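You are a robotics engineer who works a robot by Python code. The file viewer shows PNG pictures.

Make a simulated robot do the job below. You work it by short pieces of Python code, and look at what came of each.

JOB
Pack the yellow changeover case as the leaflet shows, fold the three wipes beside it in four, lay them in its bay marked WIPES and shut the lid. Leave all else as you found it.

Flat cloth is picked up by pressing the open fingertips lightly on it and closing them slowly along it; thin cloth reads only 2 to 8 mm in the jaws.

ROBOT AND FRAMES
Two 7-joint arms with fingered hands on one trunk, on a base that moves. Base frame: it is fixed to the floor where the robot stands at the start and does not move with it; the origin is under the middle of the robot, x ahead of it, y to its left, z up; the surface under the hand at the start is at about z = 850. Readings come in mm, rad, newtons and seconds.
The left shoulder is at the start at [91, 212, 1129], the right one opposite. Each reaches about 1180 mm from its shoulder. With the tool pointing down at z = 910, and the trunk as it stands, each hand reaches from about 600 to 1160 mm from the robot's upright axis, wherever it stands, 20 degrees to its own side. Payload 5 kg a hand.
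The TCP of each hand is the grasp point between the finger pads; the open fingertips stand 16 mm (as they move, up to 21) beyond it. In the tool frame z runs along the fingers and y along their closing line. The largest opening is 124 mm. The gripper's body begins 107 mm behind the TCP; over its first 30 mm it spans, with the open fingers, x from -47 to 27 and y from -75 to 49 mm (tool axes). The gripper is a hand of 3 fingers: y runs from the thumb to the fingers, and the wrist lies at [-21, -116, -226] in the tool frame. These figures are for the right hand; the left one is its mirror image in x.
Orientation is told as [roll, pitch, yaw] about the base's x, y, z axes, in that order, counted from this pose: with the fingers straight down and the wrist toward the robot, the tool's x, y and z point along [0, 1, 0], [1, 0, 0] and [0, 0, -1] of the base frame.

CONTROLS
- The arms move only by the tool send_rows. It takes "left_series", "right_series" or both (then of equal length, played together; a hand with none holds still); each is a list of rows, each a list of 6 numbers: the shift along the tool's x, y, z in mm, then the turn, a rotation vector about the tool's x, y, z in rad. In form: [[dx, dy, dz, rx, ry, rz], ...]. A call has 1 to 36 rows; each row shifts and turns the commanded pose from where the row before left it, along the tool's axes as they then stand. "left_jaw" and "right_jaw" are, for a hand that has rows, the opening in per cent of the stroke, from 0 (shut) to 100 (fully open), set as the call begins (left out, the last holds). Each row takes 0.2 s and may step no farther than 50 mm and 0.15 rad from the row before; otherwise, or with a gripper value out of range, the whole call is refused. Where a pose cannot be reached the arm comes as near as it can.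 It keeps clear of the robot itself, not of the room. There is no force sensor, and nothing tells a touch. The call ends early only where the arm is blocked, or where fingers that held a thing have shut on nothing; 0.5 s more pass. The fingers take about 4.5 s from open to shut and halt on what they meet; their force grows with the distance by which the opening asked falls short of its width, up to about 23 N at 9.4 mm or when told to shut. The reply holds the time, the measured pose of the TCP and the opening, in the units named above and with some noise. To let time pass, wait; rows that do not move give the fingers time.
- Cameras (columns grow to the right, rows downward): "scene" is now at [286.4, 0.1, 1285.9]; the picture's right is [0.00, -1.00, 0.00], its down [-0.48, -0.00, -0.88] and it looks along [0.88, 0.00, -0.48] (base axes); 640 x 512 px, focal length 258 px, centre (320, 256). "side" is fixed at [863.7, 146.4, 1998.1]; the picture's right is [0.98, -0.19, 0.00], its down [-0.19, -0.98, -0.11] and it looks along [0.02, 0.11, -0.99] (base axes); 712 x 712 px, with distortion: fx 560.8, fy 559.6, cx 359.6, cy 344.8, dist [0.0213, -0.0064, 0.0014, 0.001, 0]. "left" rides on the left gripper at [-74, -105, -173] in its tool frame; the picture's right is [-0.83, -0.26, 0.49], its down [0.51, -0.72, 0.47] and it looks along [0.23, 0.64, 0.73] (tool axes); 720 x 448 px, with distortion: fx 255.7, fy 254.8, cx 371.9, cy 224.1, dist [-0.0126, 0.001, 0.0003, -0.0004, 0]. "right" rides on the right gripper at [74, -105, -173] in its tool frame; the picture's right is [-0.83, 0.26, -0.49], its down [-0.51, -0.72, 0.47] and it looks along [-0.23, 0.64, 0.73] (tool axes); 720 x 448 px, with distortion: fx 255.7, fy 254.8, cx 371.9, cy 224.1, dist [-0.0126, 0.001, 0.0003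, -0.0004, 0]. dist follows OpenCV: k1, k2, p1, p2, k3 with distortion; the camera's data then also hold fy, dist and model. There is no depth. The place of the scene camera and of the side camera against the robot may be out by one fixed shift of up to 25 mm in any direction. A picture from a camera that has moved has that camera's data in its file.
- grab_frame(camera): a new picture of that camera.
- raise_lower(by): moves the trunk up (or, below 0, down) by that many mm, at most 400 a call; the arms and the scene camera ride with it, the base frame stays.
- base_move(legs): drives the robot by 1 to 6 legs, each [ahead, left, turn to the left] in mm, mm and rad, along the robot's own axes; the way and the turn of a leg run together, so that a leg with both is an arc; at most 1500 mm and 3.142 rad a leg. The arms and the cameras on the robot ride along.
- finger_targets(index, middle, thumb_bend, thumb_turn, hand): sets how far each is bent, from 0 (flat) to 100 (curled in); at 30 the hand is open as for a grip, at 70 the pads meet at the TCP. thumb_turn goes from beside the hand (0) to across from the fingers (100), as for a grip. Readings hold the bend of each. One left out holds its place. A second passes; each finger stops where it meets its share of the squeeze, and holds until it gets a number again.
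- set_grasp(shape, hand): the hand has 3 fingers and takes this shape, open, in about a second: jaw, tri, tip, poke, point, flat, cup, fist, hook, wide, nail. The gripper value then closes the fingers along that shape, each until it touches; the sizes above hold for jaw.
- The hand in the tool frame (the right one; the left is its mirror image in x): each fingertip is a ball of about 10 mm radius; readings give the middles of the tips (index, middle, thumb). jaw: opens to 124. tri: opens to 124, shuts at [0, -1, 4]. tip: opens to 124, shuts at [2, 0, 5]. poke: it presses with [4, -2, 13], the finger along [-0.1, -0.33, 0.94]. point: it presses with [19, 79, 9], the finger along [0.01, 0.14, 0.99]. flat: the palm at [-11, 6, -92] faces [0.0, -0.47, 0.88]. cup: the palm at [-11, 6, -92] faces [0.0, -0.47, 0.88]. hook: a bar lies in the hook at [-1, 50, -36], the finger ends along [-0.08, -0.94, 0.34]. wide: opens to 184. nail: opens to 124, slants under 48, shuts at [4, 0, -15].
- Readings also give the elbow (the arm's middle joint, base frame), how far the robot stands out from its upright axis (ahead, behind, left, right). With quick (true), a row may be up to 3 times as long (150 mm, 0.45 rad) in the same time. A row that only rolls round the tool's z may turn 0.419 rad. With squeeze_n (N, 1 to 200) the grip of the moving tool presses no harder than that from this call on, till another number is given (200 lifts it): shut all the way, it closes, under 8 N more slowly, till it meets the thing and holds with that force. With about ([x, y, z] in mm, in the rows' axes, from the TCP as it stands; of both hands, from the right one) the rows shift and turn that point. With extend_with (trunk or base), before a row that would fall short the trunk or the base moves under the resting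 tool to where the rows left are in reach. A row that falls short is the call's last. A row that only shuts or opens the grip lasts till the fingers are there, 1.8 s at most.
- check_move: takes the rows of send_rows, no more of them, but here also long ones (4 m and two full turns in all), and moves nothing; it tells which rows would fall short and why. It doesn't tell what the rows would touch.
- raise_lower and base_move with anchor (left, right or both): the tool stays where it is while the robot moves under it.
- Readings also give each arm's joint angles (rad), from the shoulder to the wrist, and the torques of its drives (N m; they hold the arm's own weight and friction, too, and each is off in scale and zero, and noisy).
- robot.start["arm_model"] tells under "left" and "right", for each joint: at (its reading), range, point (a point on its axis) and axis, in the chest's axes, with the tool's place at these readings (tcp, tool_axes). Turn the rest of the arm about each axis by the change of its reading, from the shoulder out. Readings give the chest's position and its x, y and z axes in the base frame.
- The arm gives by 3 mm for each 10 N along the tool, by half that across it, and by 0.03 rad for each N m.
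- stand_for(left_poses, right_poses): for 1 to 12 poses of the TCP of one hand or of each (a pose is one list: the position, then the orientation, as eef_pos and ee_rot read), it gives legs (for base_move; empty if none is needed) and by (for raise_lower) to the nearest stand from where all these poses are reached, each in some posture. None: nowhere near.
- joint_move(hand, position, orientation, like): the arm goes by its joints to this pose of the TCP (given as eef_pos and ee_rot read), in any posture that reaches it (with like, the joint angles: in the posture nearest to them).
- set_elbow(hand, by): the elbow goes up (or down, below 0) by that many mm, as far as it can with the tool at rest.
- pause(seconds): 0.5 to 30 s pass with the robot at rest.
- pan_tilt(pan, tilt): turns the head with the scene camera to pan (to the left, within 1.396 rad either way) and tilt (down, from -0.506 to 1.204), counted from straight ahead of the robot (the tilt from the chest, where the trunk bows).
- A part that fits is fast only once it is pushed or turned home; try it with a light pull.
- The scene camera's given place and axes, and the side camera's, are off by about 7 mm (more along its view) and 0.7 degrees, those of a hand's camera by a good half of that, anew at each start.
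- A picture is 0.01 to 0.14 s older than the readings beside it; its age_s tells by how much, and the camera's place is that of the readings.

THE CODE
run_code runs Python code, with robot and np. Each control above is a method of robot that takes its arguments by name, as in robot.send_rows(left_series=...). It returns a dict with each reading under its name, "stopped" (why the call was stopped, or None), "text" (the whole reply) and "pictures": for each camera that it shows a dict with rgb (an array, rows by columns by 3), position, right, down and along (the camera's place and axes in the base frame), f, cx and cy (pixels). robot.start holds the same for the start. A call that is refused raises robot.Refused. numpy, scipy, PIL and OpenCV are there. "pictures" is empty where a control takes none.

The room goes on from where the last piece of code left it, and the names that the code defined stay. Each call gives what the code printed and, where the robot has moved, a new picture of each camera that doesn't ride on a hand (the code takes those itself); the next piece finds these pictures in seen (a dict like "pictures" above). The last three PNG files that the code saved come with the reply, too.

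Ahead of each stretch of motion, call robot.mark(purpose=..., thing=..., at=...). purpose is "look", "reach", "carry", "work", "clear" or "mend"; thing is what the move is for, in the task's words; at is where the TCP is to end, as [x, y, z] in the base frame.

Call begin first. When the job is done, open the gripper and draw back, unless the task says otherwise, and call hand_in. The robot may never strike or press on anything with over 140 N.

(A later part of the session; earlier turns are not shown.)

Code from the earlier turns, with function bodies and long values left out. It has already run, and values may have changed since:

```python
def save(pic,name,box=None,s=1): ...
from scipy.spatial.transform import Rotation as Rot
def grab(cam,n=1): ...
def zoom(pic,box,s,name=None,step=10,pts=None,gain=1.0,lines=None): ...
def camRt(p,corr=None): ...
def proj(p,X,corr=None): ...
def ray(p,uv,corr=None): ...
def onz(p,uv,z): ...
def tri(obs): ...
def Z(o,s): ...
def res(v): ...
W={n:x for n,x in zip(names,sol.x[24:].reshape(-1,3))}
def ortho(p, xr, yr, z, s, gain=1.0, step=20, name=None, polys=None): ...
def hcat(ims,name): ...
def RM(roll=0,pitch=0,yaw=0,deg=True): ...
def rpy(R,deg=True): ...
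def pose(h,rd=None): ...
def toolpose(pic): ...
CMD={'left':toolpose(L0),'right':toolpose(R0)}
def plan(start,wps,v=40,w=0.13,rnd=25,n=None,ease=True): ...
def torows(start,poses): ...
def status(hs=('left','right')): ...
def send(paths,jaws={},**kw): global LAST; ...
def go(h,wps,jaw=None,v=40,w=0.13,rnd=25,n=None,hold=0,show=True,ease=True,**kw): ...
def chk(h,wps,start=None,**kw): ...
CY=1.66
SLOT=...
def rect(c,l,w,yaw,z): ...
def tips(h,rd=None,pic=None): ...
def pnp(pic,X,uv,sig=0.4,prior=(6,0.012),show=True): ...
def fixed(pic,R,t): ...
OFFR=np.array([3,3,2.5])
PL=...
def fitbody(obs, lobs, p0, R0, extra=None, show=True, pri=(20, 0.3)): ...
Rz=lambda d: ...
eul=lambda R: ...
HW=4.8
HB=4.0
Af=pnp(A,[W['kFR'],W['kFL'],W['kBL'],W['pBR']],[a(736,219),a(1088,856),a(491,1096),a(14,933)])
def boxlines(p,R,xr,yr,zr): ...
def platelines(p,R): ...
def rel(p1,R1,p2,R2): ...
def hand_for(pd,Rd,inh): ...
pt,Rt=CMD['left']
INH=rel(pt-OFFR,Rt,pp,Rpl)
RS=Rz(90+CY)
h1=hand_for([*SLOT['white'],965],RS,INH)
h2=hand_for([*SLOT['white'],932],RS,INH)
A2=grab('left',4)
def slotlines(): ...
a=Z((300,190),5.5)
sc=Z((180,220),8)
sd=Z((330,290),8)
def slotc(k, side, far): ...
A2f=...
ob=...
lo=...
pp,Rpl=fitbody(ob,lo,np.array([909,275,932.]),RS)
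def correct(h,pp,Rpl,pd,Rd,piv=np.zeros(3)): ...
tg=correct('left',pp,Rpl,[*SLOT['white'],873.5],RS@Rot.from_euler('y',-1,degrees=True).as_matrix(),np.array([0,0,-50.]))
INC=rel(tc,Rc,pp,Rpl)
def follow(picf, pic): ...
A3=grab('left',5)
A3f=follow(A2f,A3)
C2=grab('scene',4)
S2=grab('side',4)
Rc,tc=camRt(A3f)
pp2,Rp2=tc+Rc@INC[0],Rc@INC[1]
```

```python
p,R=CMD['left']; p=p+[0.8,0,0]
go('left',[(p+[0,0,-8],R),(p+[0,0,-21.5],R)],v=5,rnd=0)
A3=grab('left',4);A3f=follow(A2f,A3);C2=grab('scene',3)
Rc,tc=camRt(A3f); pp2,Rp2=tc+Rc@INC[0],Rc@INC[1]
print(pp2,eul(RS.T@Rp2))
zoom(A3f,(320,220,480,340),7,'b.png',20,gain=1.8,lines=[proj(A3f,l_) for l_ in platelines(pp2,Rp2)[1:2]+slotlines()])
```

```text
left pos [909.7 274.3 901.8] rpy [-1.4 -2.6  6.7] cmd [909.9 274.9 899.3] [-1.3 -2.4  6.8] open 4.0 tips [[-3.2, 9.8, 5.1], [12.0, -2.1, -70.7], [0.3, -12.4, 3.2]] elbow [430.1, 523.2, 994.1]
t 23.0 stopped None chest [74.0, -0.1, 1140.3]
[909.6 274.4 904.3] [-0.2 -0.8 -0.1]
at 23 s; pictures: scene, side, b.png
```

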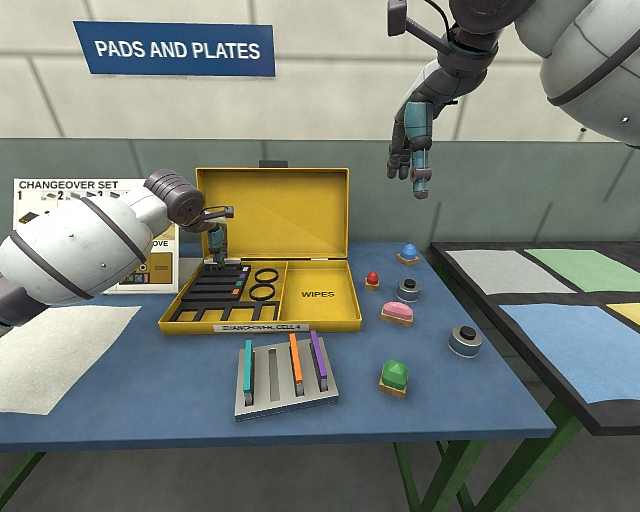

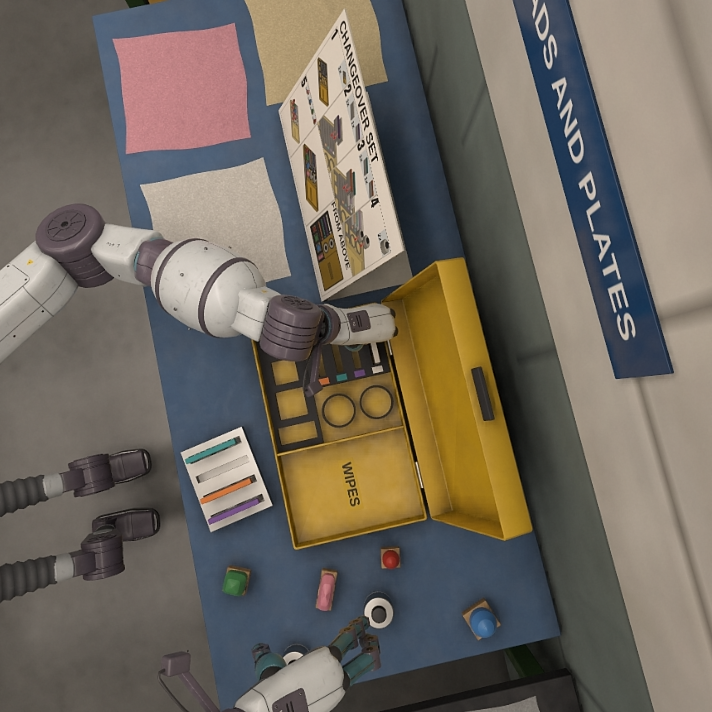

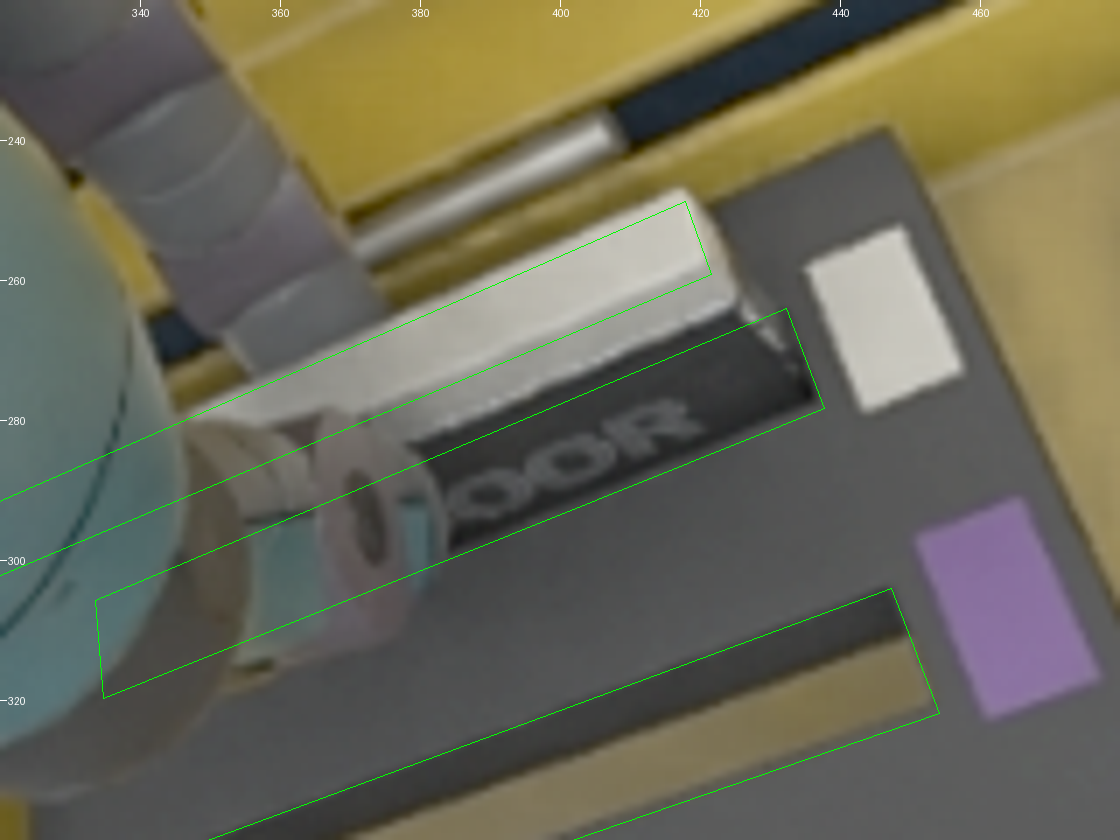

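```python
p,R=CMD['left']
robot.mark(purpose='clear',thing='white plate',at=(p+[0,0,50]).tolist())
send({'left':[(p+[-1,0,2],R),(p+[-2,0,2.5],R),(p+[-2,0,2.5],R),(p+[-2,0,10],R)]},{'left':13}); status(['left'])
Rg=RM(0,0,-74)
g=np.array([*PL['purple'],896.5])+OFFR+[0.8,0,0]
robot.mark(purpose='reach',thing='purple plate',at=g.tolist())
go('left',[(p+[-5,0,55],R),(g+[0,0,60],Rg),(g+[0,0,22],Rg)],v=36,rnd=40)
A=grab('left',4);C1=grab('scene',4);S1=grab('side',4)
T=tips('left',pic=A)-OFFR
zoom(A,(280,170,520,448),5,'b.png',20,gain=1.5);hcat([zoom(C1,(255,290,355,400),7,None,10,pts=proj(C1,T),gain=1.4),zoom(S1,(320,295,410,395),7,None,10,gain=1.4,lines=[proj(S1,rect(SLOT['white'],100,10,CY+90,904))])],'a.png')
```

```text
left pos [908.  274.5 909.4] rpy [-1.3 -2.6  6.7] cmd [907.9 274.9 909.3] [-1.3 -2.4  6.8] open 18.3 tips [[-2.1, 18.9, 5.3], [12.3, -4.0, -63.4], [0.3, -20.1, 2.0]] elbow [429.9, 523.9, 997.0]
t 24.3 stopped None chest [74.2, -0.2, 1140.2]
left pos [592.7   1.4 921.4] rpy [ -0.1   0.1 -73.8] cmd [593.5   1.7 921. ] [  0.   0. -74.] open 17.8 tips [[-2.5, 18.0, 5.4], [11.7, -3.9, -56.1], [0.0, -19.0, 3.4]] elbow [439.9, 498.1, 968.0]
t 28.0 stopped None chest [74.2, -0.2, 1140.5]
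at 28 s; pictures: scene, side, b.png, a.png
```

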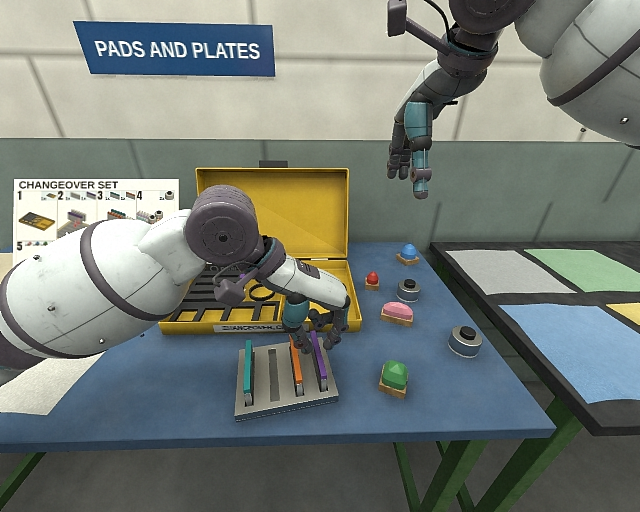

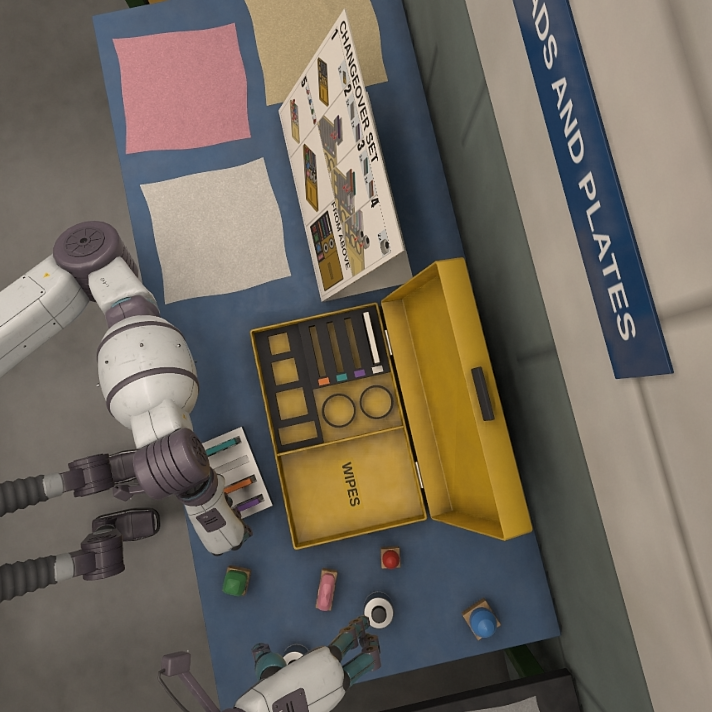

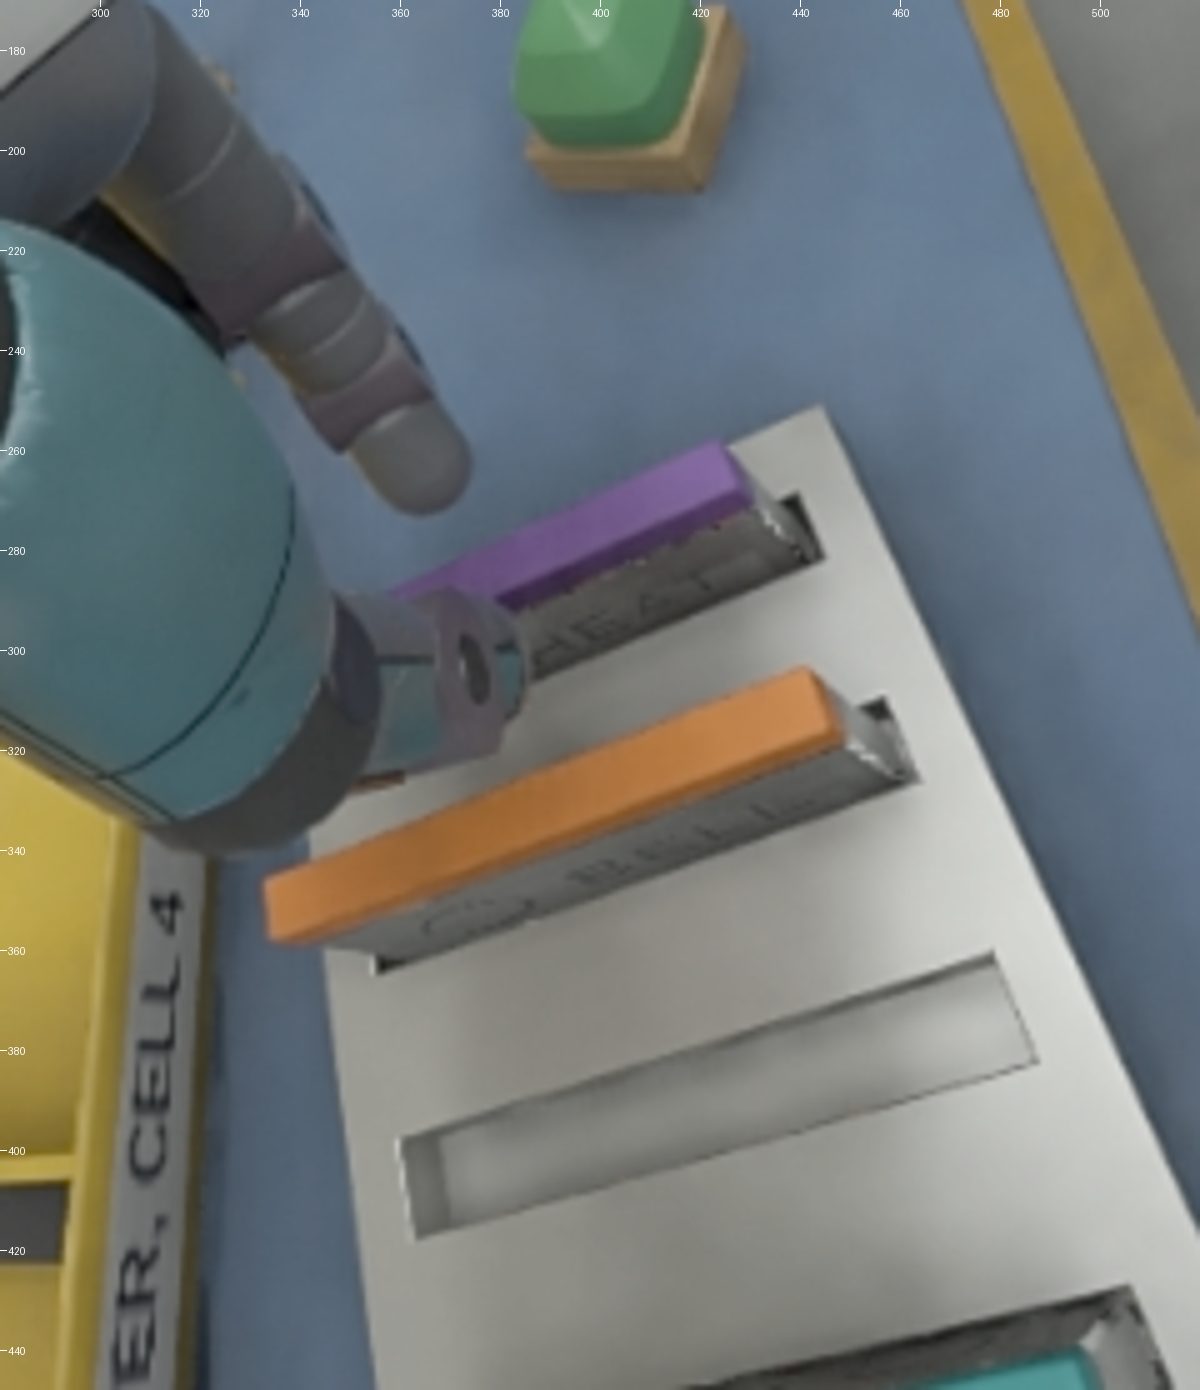

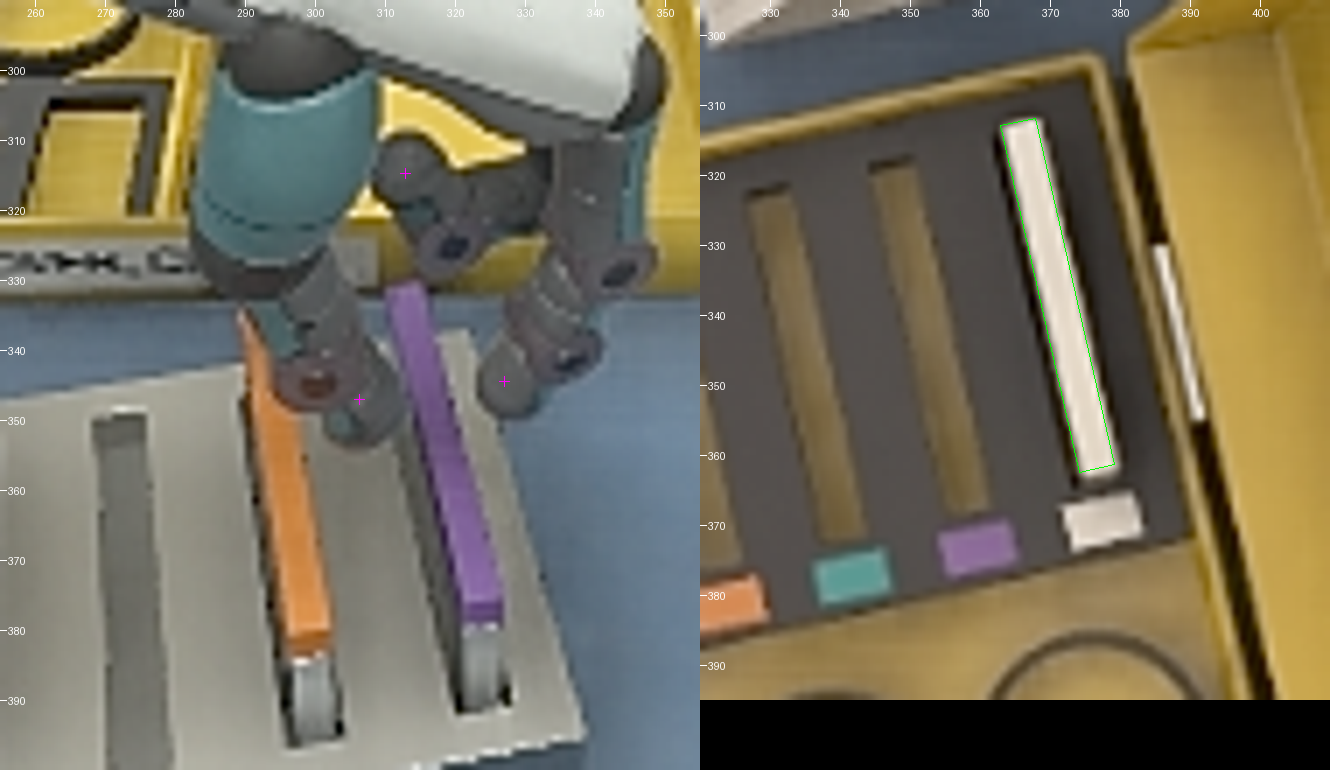

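```python
g=g+[0.5,-1.2,0]
go('left',[(g,Rg)],v=9)
assert abs(pose('left')[0][2]-g[2])<2.5
go('left',[(g,Rg)],jaw=0,n=1,squeeze_n=14)
Ag=grab('left',2)
robot.mark(purpose='carry',thing='purple plate',at=[*SLOT['purple'],902])
R2=RM(-0.3,-2,8)
ps=plan(CMD['left'],[(g+[0,0,72],Rg),(np.r_[SLOT['purple'],968],R2),(np.r_[SLOT['purple']+[0,-0.3],930],R2)],v=30,rnd=35)
ps=[(g+[0,0,4],Rg)]+ps
send({'left':ps}); status(['left'])
def slotview():
    global A2,C2,S2
    A2=grab('left',5);C2=grab('scene',4);S2=grab('side',4)
slotview()
zoom(A2,(320,210,540,410),6.5,'b.png',20,gain=1.8)
hcat([zoom(C2,(180,230,260,300),9,None,10,gain=1.6),zoom(S2,(330,325,395,390),11,None,10,gain=1.6)],'a.png')
```

```text
left pos [593.5   0.3 899.3] rpy [ -0.1   0.  -73.8] cmd [594.    0.5 899. ] [  0.   0. -74.] open 17.8 tips [[-2.5, 18.0, 5.4], [11.7, -3.9, -56.1], [0.0, -19.0, 3.4]] elbow [434.0, 499.1, 955.9]
t 29.1 stopped None chest [74.2, 0.0, 1140.4]
left pos [594.    0.1 899.2] rpy [ -0.1   0.  -73.7] cmd [594.    0.5 899. ] [  0.   0. -74.] open 6.2 tips [[-4.2, 10.3, 5.4], [11.7, -3.5, -65.8], [-0.1, -14.8, 3.1]] elbow [434.1, 500.0, 956.0]
t 30.6 stopped None chest [74.4, -0.2, 1140.4]
left pos [872.2 273.5 930. ] rpy [-0.4 -1.9  7.9] cmd [872.4 274.1 930. ] [-0.3 -2.   8. ] open 7.5 tips [[-2.8, 9.9, 5.2], [12.1, -1.7, -71.6], [0.8, -13.9, 2.8]] elbow [419.2, 539.1, 1005.0]
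t 35.1 stopped None chest [74.5, 0.0, 1140.7]
at 35 s; pictures: scene, side, b.png, a.png
```

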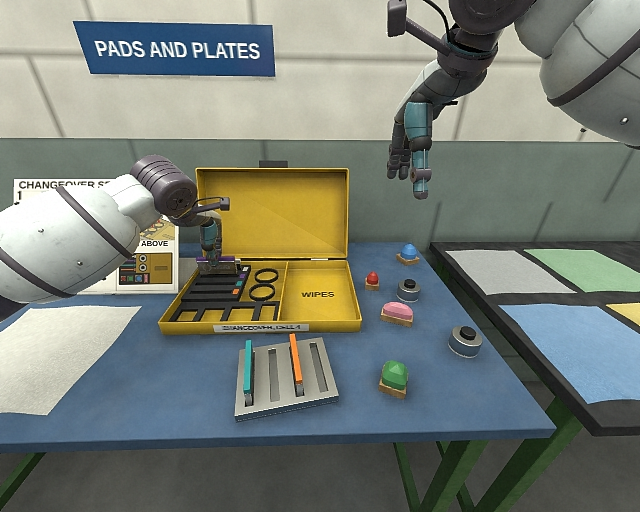

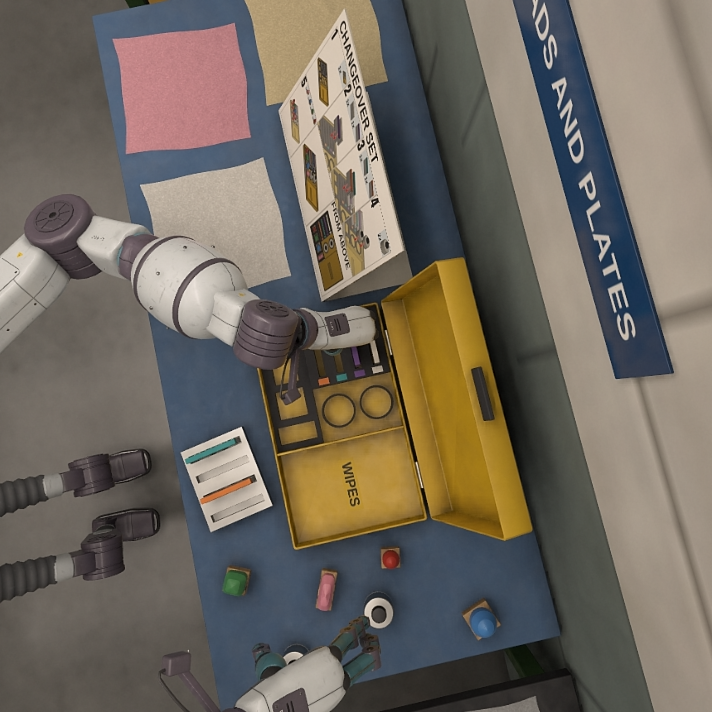

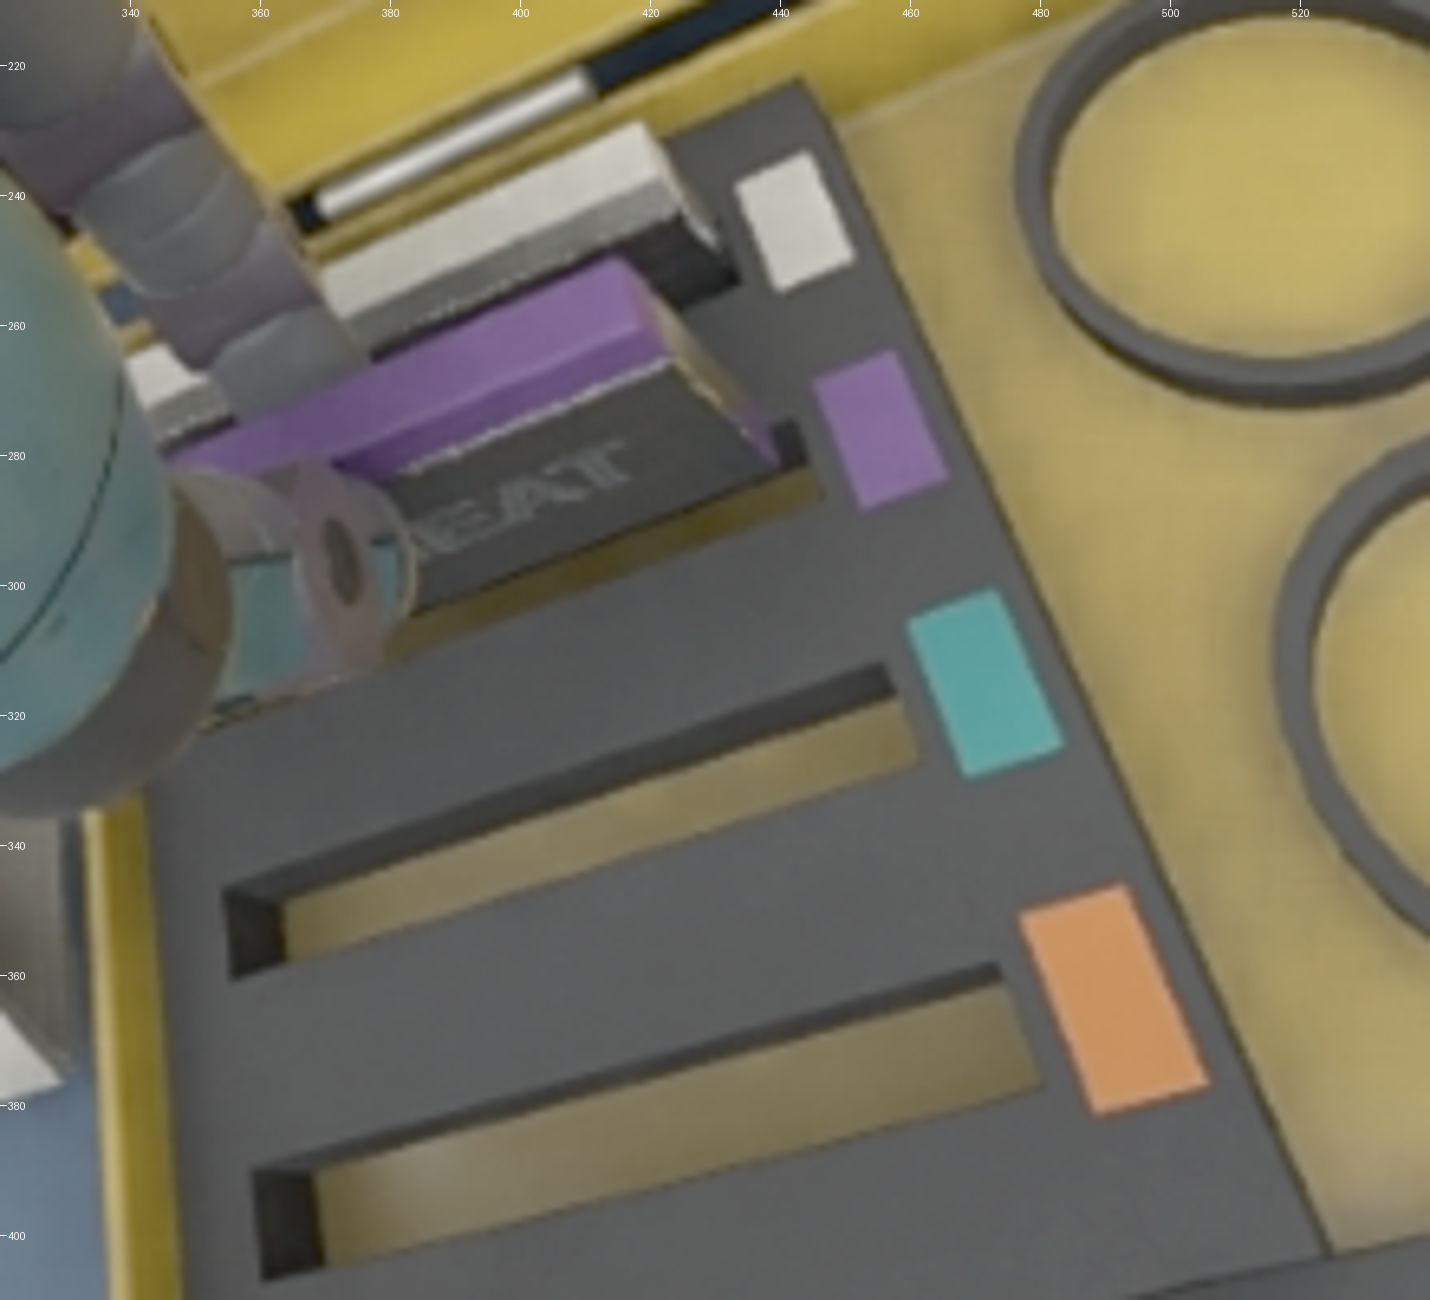

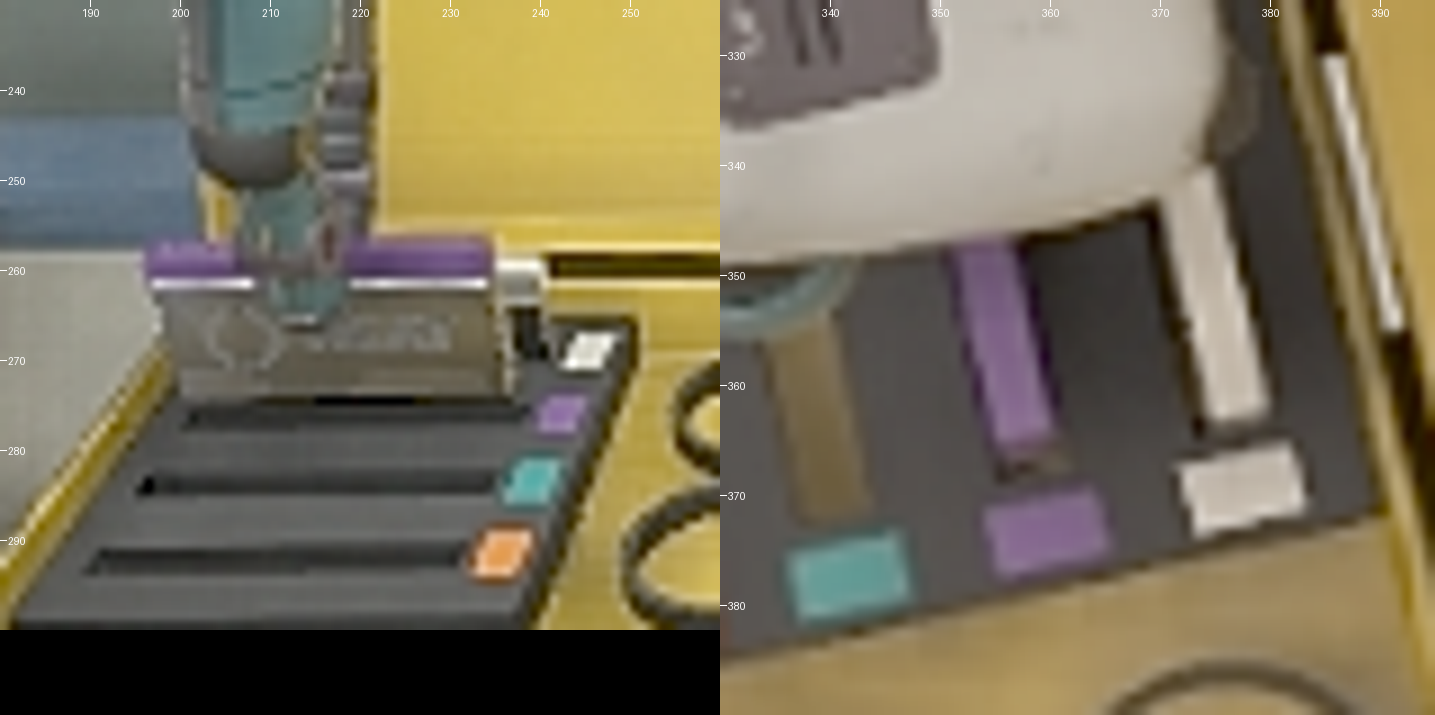

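```python
def slotc(k,side,far):
    u=np.array([-np.sin(np.radians(CY)),np.cos(np.radians(CY))]);v=np.array([u[1],-u[0]])
    return np.r_[SLOT[k]+side*52*u+far*6.5*v,870.1]
HB=4.5;HW=4.6
a=Z((320,210),6.5); sc=Z((180,230),9); sd=Z((330,325),11)
mean=lambda *p:np.mean([a(*q) for q in p],0)
A2f=pnp(A2,[W['tw'],W['tp'],W['tt'],W['to'],slotc('teal',1,1),slotc('teal',1,-1),slotc('teal',-1,1),slotc('teal',-1,-1),slotc('orange',1,1),slotc('orange',1,-1),slotc('orange',-1,1),slotc('orange',-1,-1)],
 [mean((735,185),(808,150),(855,259),(779,293)),mean((813,380),(893,349),(949,478),(864,511)),mean((906,620),(996,588),(1065,745),(968,779)),mean((1018,912),(1125,883),(1210,1084),(1096,1116)),
 a(221,887),a(231,982),a(884,660),a(922,759),a(250,1169),a(262,1282),a(998,960),a(1044,1087)])
ob=[(A2f,(-50,-HW,0),a(619,256)),(A2f,(-50,HW,0),a(644,319)),(A2f,(-50,HB,-50),a(779,466)),
 (C2,(-50,-HW,0),sc(493,236)),(C2,(50,HW,0),sc(143,251)),(C2,(50,HB,-50),sc(178,399)),(C2,(-50,HB,-50),sc(505,397)),
 (S2,(-50,HW,0),sd(279,455)),(S2,(-50,-HW,0),sd(335,440))]
lo=[(A2f,(-50,-HW,0),(50,-HW,0),a(170,455)),(A2f,(-50,HB,-50),(50,HB,-50),a(415,611)),(S2,(-50,HW,0),(50,HW,0),sd(238,260)),(S2,(-50,-HW,0),(50,-HW,0),sd(294,245))]
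pp,Rpl=fitbody(ob,lo,np.array([*SLOT['purple'],932.]),RS)
print(pp,eul(RS.T@Rpl), 'bottom',pp+Rpl@[0,0,-50],'slot',SLOT['purple'])
```

```text
pnp err [0.2 0.1 0.3 0.4 0.1 0.2 0.2 0.3 0.1 0.3 0.4 0.2] cam shift [ 1.1 -0.6 -3. ] rot [-0.4 -0.1 -0.1]
res [ 0.6 -0.2  0.   0.1  0.   0.3 -0.2 -0.3 -0.3  0.2  0.  -0.4  0.4 -0.7  0.3 -1.1 -0.  -0.8  0.1 -0.1 -0.2  0.2 -0.   0.  -0.   0.   0.   0. ]
[871.7 275.  931.6] [0.3 0.4 0.3] bottom [871.4 274.6 881.6] slot [872.4 274.4]
at 35 s; pictures: none, as the robot has not moved
```

```python
def insert(k,pp,Rpl):
    p,R=correct('left',pp,Rpl,[*SLOT[k],874],RS,np.array([0,0,-50.]))
    go('left',[(p,R),(p+[0,0,-20],R)],v=5.5,w=0.04,rnd=0)
    return pose('left')[0][2]-CMD['left'][0][2]
dz=insert('purple',pp,Rpl);print(dz)
def plate_release_next(k,nxt):
    global g,Rg,A,C1,S1
    p,R=CMD['left']
    robot.mark(purpose='clear',thing=k+' plate',at=(p+[0,0,50]).tolist())
    send({'left':[(p+[-1.5,0,1],R),(p+[-3,0,2],R),(p+[-3.5,0,3],R),(p+[-3.5,0,12],R)]},{'left':12}); status(['left'])
    if nxt:
        Rg=RM(0,0,-73)
        g=np.array([*PL[nxt],896.5])+OFFR+[1.3,-1.2,0]
        robot.mark(purpose='reach',thing=nxt+' plate',at=g.tolist())
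        go('left',[(p+[-5,0,55],R),(g+[0,0,60],Rg),(g+[0,0,22],Rg)],v=36,rnd=40)
        A=grab('left',3);C1=grab('scene',4);S1=grab('side',4)
        T=tips('left',pic=A)-OFFR
        hcat([zoom(C1,(215,290,335,410),6,None,10,pts=proj(C1,T),gain=1.4),zoom(S1,(300,295,410,405),6.5,None,10,gain=1.4,lines=[proj(S1,rect(SLOT[k],100,10,CY+90,904))])],'a.png')
if dz<3: plate_release_next('purple','teal')
```

```text
left pos [873.4 273.8 902.3] rpy [ 0.1 -2.4  7.9] cmd [873.1 273.5 902.4] [ 0.  -2.3  7.7] open 7.5 tips [[-2.8, 9.9, 5.2], [12.1, -1.7, -71.6], [0.8, -13.9, 2.8]] elbow [412.9, 540.9, 996.8]
t 37.0 stopped None chest [74.5, -0.1, 1140.6]
-0.11284123612904295
left pos [869.2 273.8 914.4] rpy [ 0.1 -2.4  7.9] cmd [869.6 273.5 914.4] [ 0.  -2.3  7.7] open 14.3 tips [[-2.7, 14.8, 5.7], [12.1, -1.7, -71.6], [0.8, -17.8, 2.8]] elbow [413.8, 542.0, 1001.0]
t 38.3 stopped None chest [74.1, -0.2, 1140.7]
left pos [569.4 119.2 920.3] rpy [ -0.1   0.2 -73.1] cmd [569.7 118.8 921. ] [  0.   0. -73.] open 16.5 tips [[-2.7, 17.3, 4.6], [12.8, -5.1, -57.3], [0.8, -17.8, 2.8]] elbow [346.0, 595.2, 995.0]
t 41.9 stopped None chest [74.3, -0.2, 1140.4]
at 42 s; pictures: scene, side, a.png
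```

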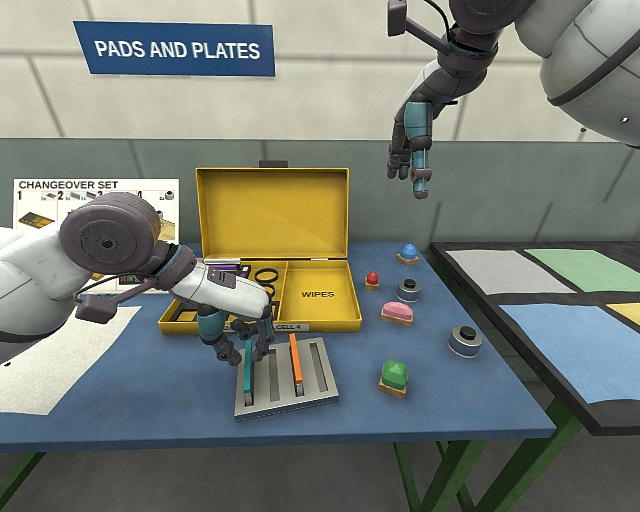

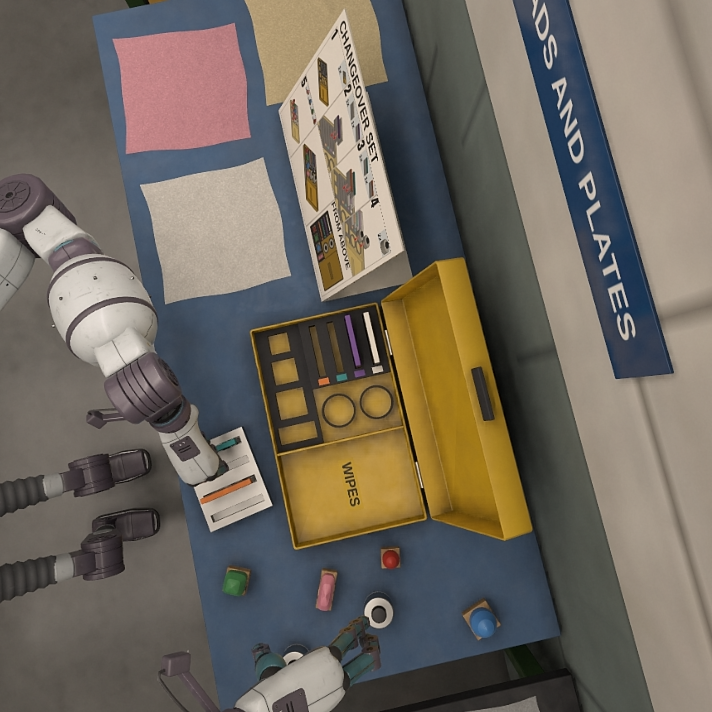

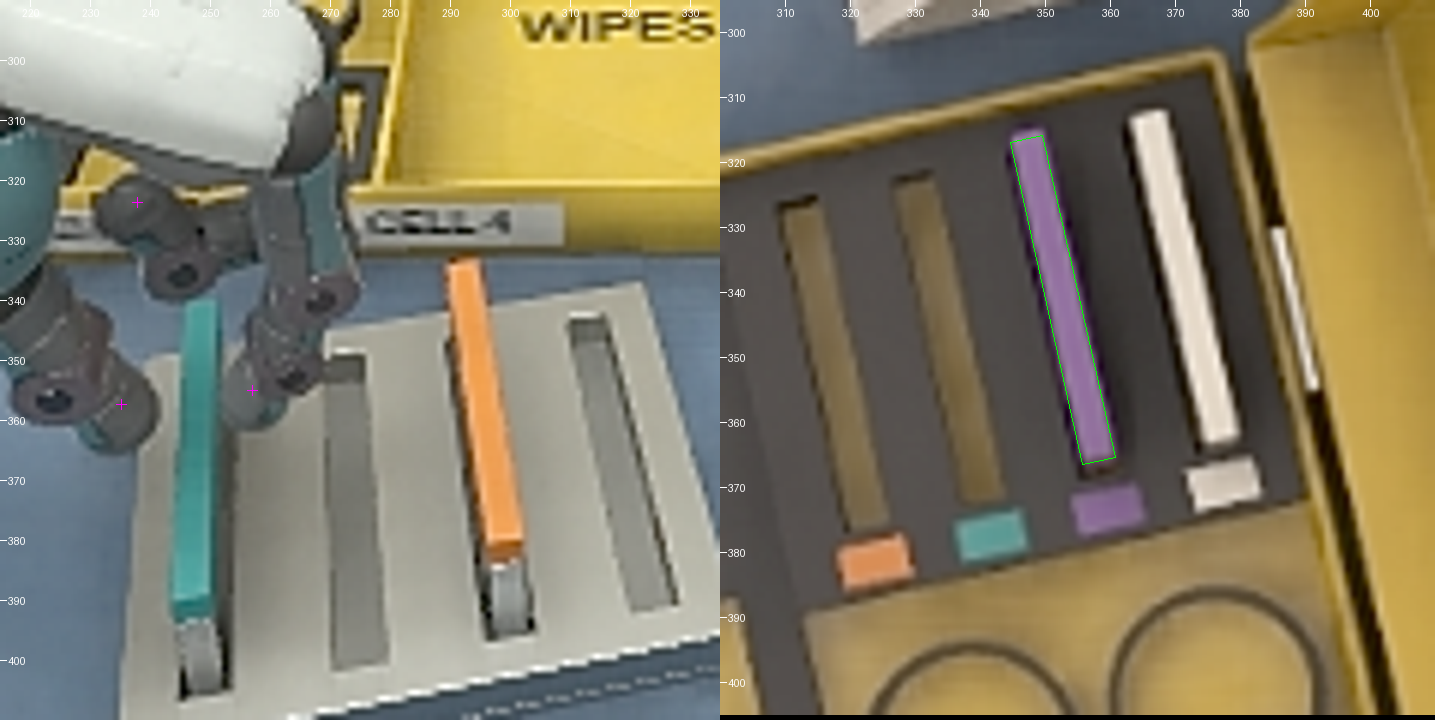

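```python
def plate_pick_carry(k,dg=(0,0,0)):
    global g
    g=g+np.array(dg)
    go('left',[(g,Rg)],v=9)
    assert abs(pose('left')[0][2]-g[2])<2.5
    go('left',[(g,Rg)],jaw=0,n=1,squeeze_n=14)
    robot.mark(purpose='carry',thing=k+' plate',at=[*SLOT[k],902])
    R2=RM(0,-2.3,7.7)
    ps=plan(CMD['left'],[(g+[0,0,72],Rg),(np.r_[SLOT[k]+[0.7,-0.9],968],R2),(np.r_[SLOT[k]+[0.7,-0.9],929],R2)],v=30,rnd=35)
    send({'left':[(g+[0,0,4],Rg)]+ps}); status(['left'])
    slotview()
    zoom(A2,(320,170,540,380),6.5,'b.png',20,gain=1.8)
    hcat([zoom(C2,(175,235,255,305),9,None,10,gain=1.6),zoom(S2,(305,335,370,400),11,None,10,gain=1.6)],'a.png')
plate_pick_carry('teal',(0,-1,0))
```

```text
left pos [569.4 118.1 898.7] rpy [  0.    0.2 -73.1] cmd [569.7 117.8 899. ] [  0.   0. -73.] open 16.5 tips [[-2.7, 17.3, 4.6], [12.8, -5.1, -57.3], [0.8, -17.8, 2.8]] elbow [340.0, 596.0, 986.0]
t 43.1 stopped None chest [74.2, -0.1, 1140.4]
left pos [569.5 118.1 898.3] rpy [  0.    0.2 -73.1] cmd [569.7 117.8 899. ] [  0.   0. -73.] open 7.7 tips [[-3.1, 11.0, 5.5], [11.9, -5.0, -63.4], [-0.1, -13.6, 2.5]] elbow [340.0, 596.0, 986.0]
t 44.4 stopped None chest [74.3, -0.1, 1140.4]
left pos [836.7 272.6 928.6] rpy [-0.  -2.3  7.3] cmd [836.6 272.4 929. ] [ 0.  -2.3  7.7] open 7.7 tips [[-3.1, 11.0, 5.5], [12.4, -2.2, -71.6], [-0.1, -13.6, 2.5]] elbow [397.9, 559.1, 1007.1]
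t 48.5 stopped None chest [74.5, 0.0, 1140.4]
at 49 s; pictures: scene, side, b.png, a.png
```

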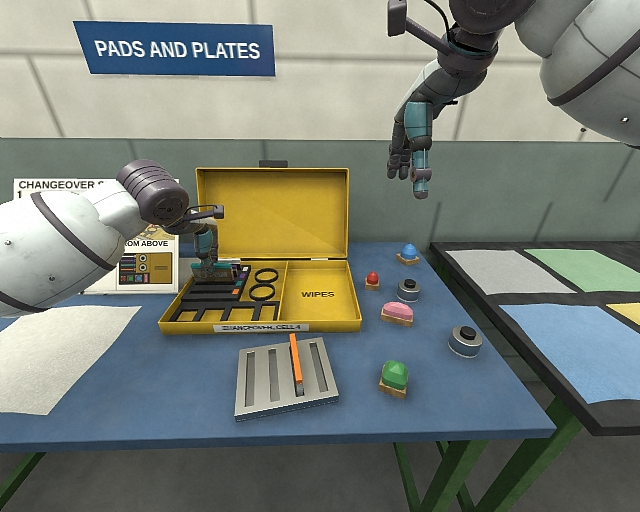

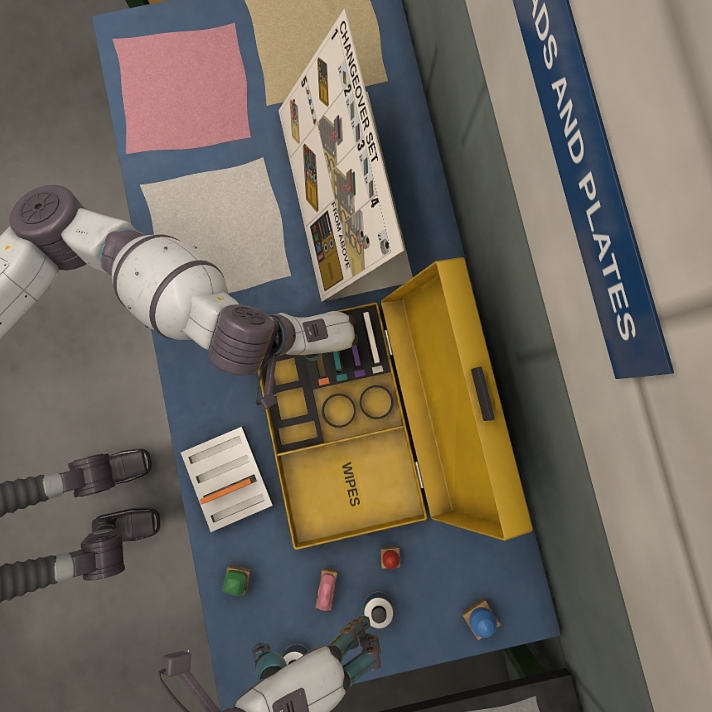

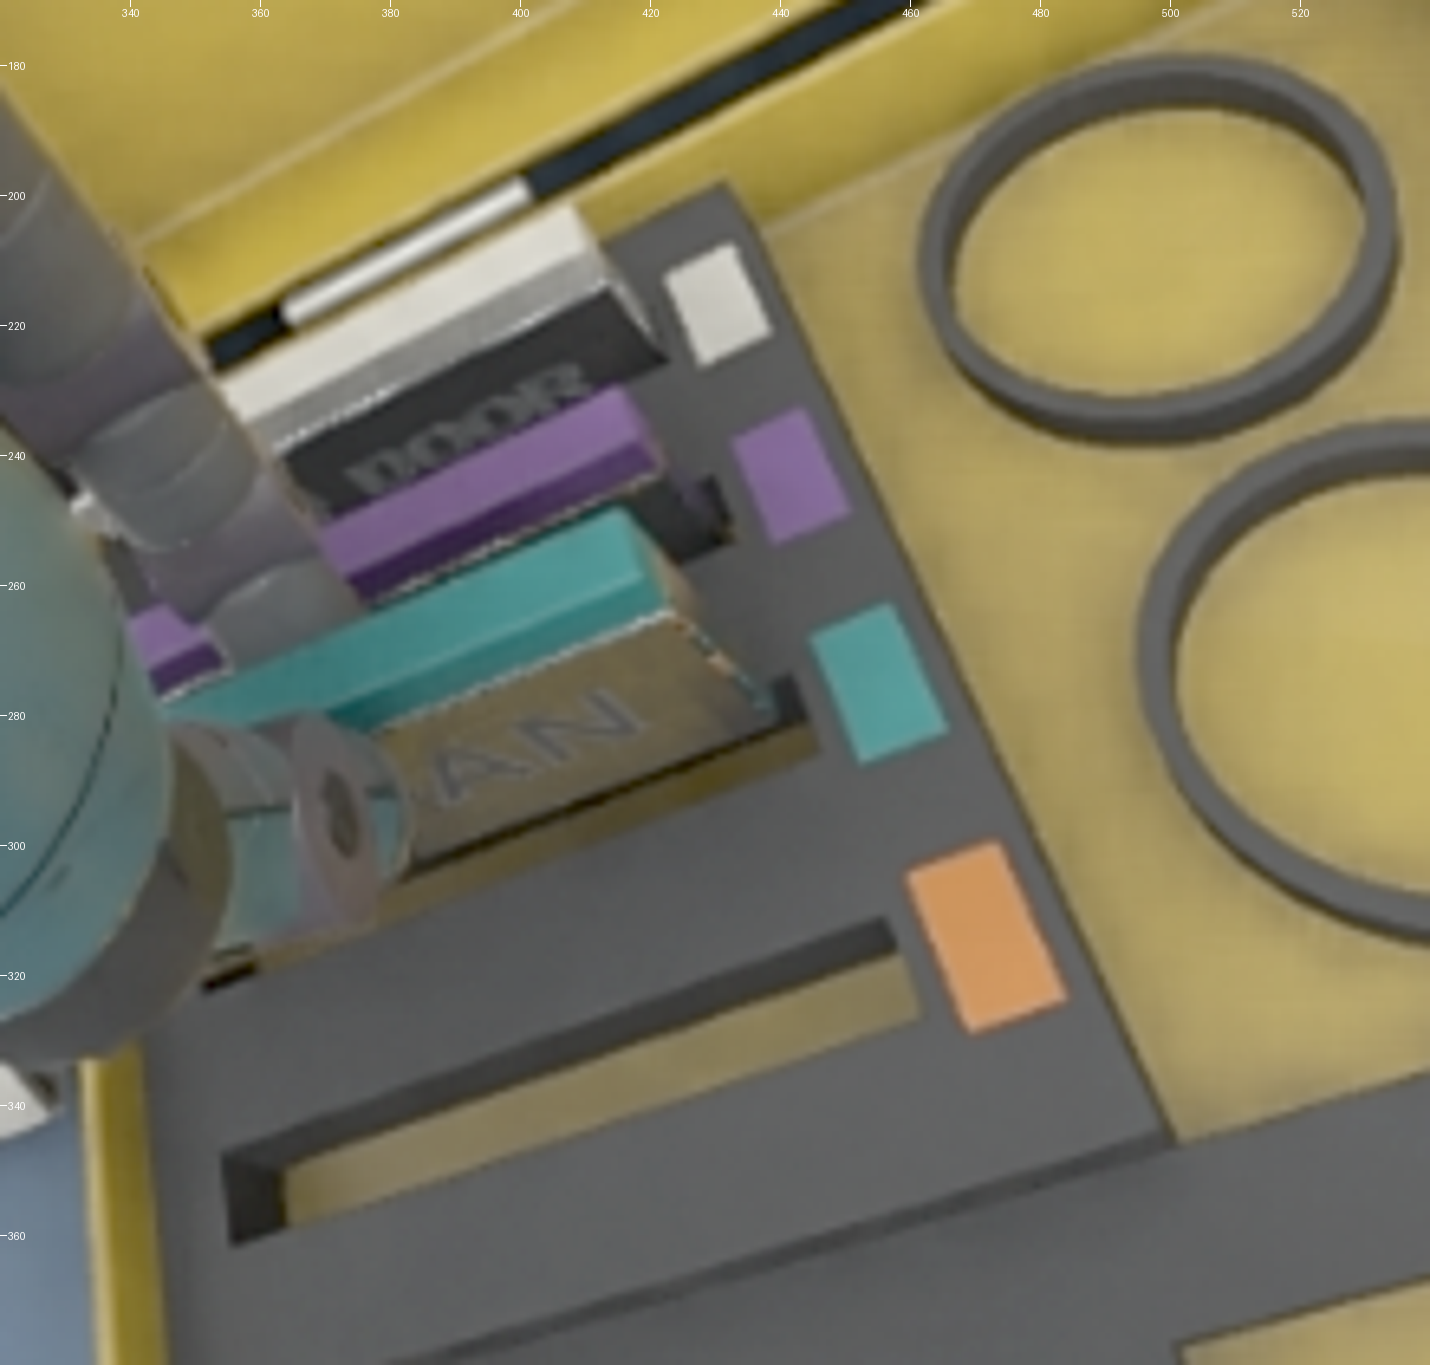

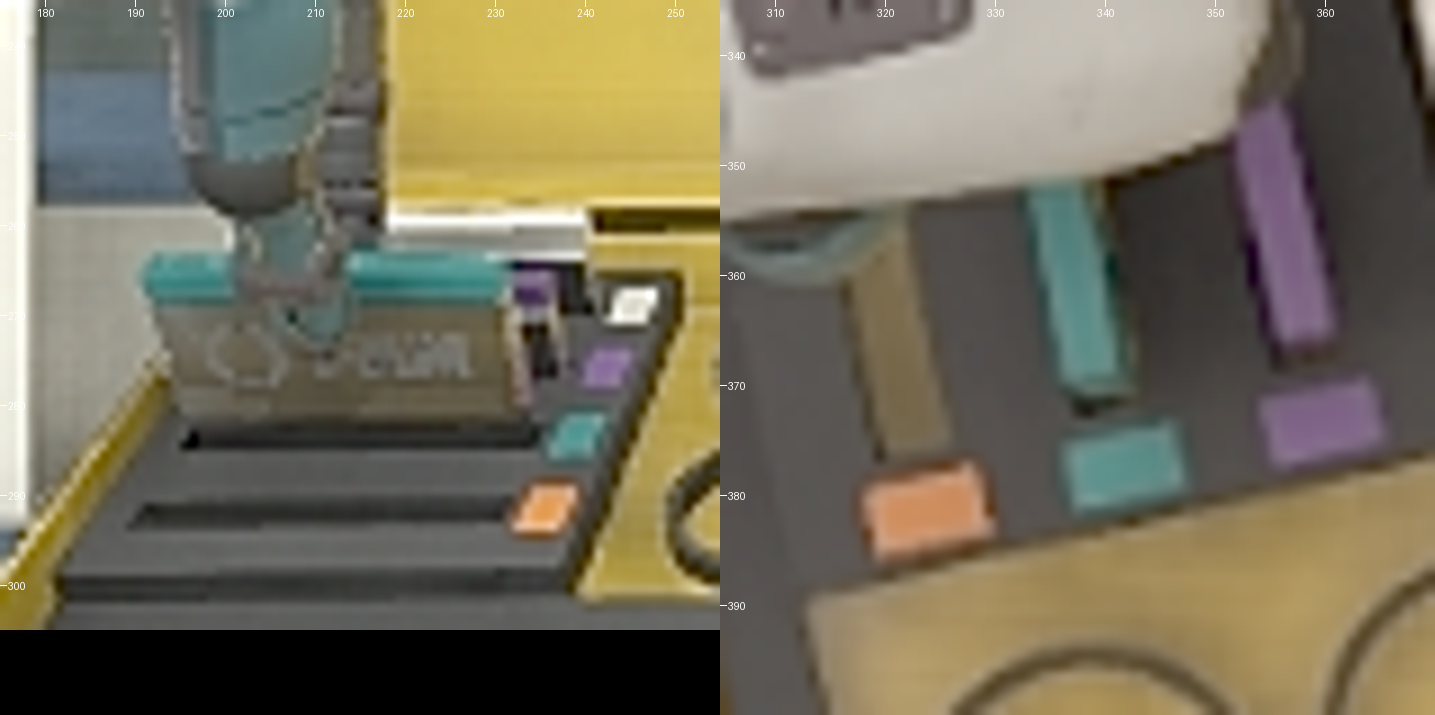

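```python
a=Z((320,170),6.5); sc=Z((175,235),9); sd=Z((305,335),11)
A2f=pnp(A2,[W['tw'],W['tp'],W['tt'],W['to'],slotc('orange',1,1),slotc('orange',1,-1),slotc('orange',-1,1),slotc('orange',-1,-1),slotc('teal',1,-1),slotc('teal',-1,1)],
 [mean((664,277),(733,243),(772,332),(702,367)),mean((731,438),(803,406),(852,513),(777,547)),mean((810,636),(890,602),(949,731),(863,766)),mean((905,874),(998,840),(1068,998),(972,1035)),
 a(219,1154),a(229,1249),a(886,914),a(923,1016),a(200,995),a(791,674)])
ob=[(A2f,(-50,-HW,0),a(621,506)),(A2f,(-50,HW,0),a(647,571)),(A2f,(-50,HB,-50),a(776,723)),
 (C2,(-50,-HW,0),sc(507,255)),(C2,(50,HW,0),sc(139,270)),(C2,(50,HB,-50),sc(178,423)),(C2,(-50,HB,-50),sc(523,420)),
 (S2,(-50,HW,0),sd(346,389)),(S2,(-50,-HW,0),sd(400,377))]
lo=[(A2f,(-50,-HW,0),(50,-HW,0),a(168,708)),(A2f,(-50,HB,-50),(50,HB,-50),a(412,866)),(S2,(-50,HW,0),(50,HW,0),sd(310,195)),(S2,(-50,-HW,0),(50,-HW,0),sd(364,188))]
pp,Rpl=fitbody(ob,lo,np.array([*SLOT['teal'],931.]),RS)
print(pp,eul(RS.T@Rpl), 'bottom',pp+Rpl@[0,0,-50],'slot',SLOT['teal'])
if np.abs(eul(RS.T@Rpl)).max()<2.5:
    dz=insert('teal',pp,Rpl);print(dz)
    if dz<3: plate_release_next('teal','orange')
```

```text
pnp err [0.1 0.2 0.2 0.2 0.1 0.1 0.5 0.1 0.3 0.2] cam shift [ 0.4 -0.4 -3.4] rot [-0.5 -0.1 -0.2]
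res [ 0.5  0.1 -0.1  0.1  0.5 -0.  -0.2 -0.4 -0.2 -0.2 -0.1 -0.9 -0.  -0.6  0.5 -0.5  0.3 -0.5  0.1  0.  -0.1  0.  -0.  -0.   0.  -0.  -0.  -0. ]
[835.6 273.2 931.2] [-0.2 -0.3 -0.3] bottom [835.8 273.5 881.2] slot [835.9 273.3]
left pos [837.1 272.3 901.8] rpy [-0.5 -2.2  7.8] cmd [836.9 272.5 901.8] [-0.3 -2.1  8. ] open 6.6 tips [[-2.5, 12.7, 4.6], [12.4, -2.2, -71.6], [-0.1, -13.6, 2.5]] elbow [393.0, 560.9, 997.9]
t 50.3 stopped None chest [74.5, 0.0, 1140.4]
-0.033743811905651455
left pos [833.6 271.5 914.3] rpy [-0.6 -2.3  7.8] cmd [833.4 272.5 913.8] [-0.3 -2.1  8. ] open 13.4 tips [[-3.1, 14.8, 5.2], [12.4, -2.2, -71.6], [0.5, -17.5, 3.1]] elbow [394.1, 561.1, 1002.0]
t 51.5 stopped None chest [74.1, -0.2, 1140.5]
left pos [585.5  39.4 921.2] rpy [  0.1   0.1 -73.1] cmd [586.2  39.5 921. ] [  0.   0. -73.] open 16.1 tips [[-3.5, 17.5, 4.9], [11.5, -4.0, -56.3], [-0.3, -17.5, 2.8]] elbow [413.2, 534.9, 979.9]
t 55.0 stopped None chest [74.1, -0.2, 1140.2]
at 55 s; pictures: scene, side, a.png
```

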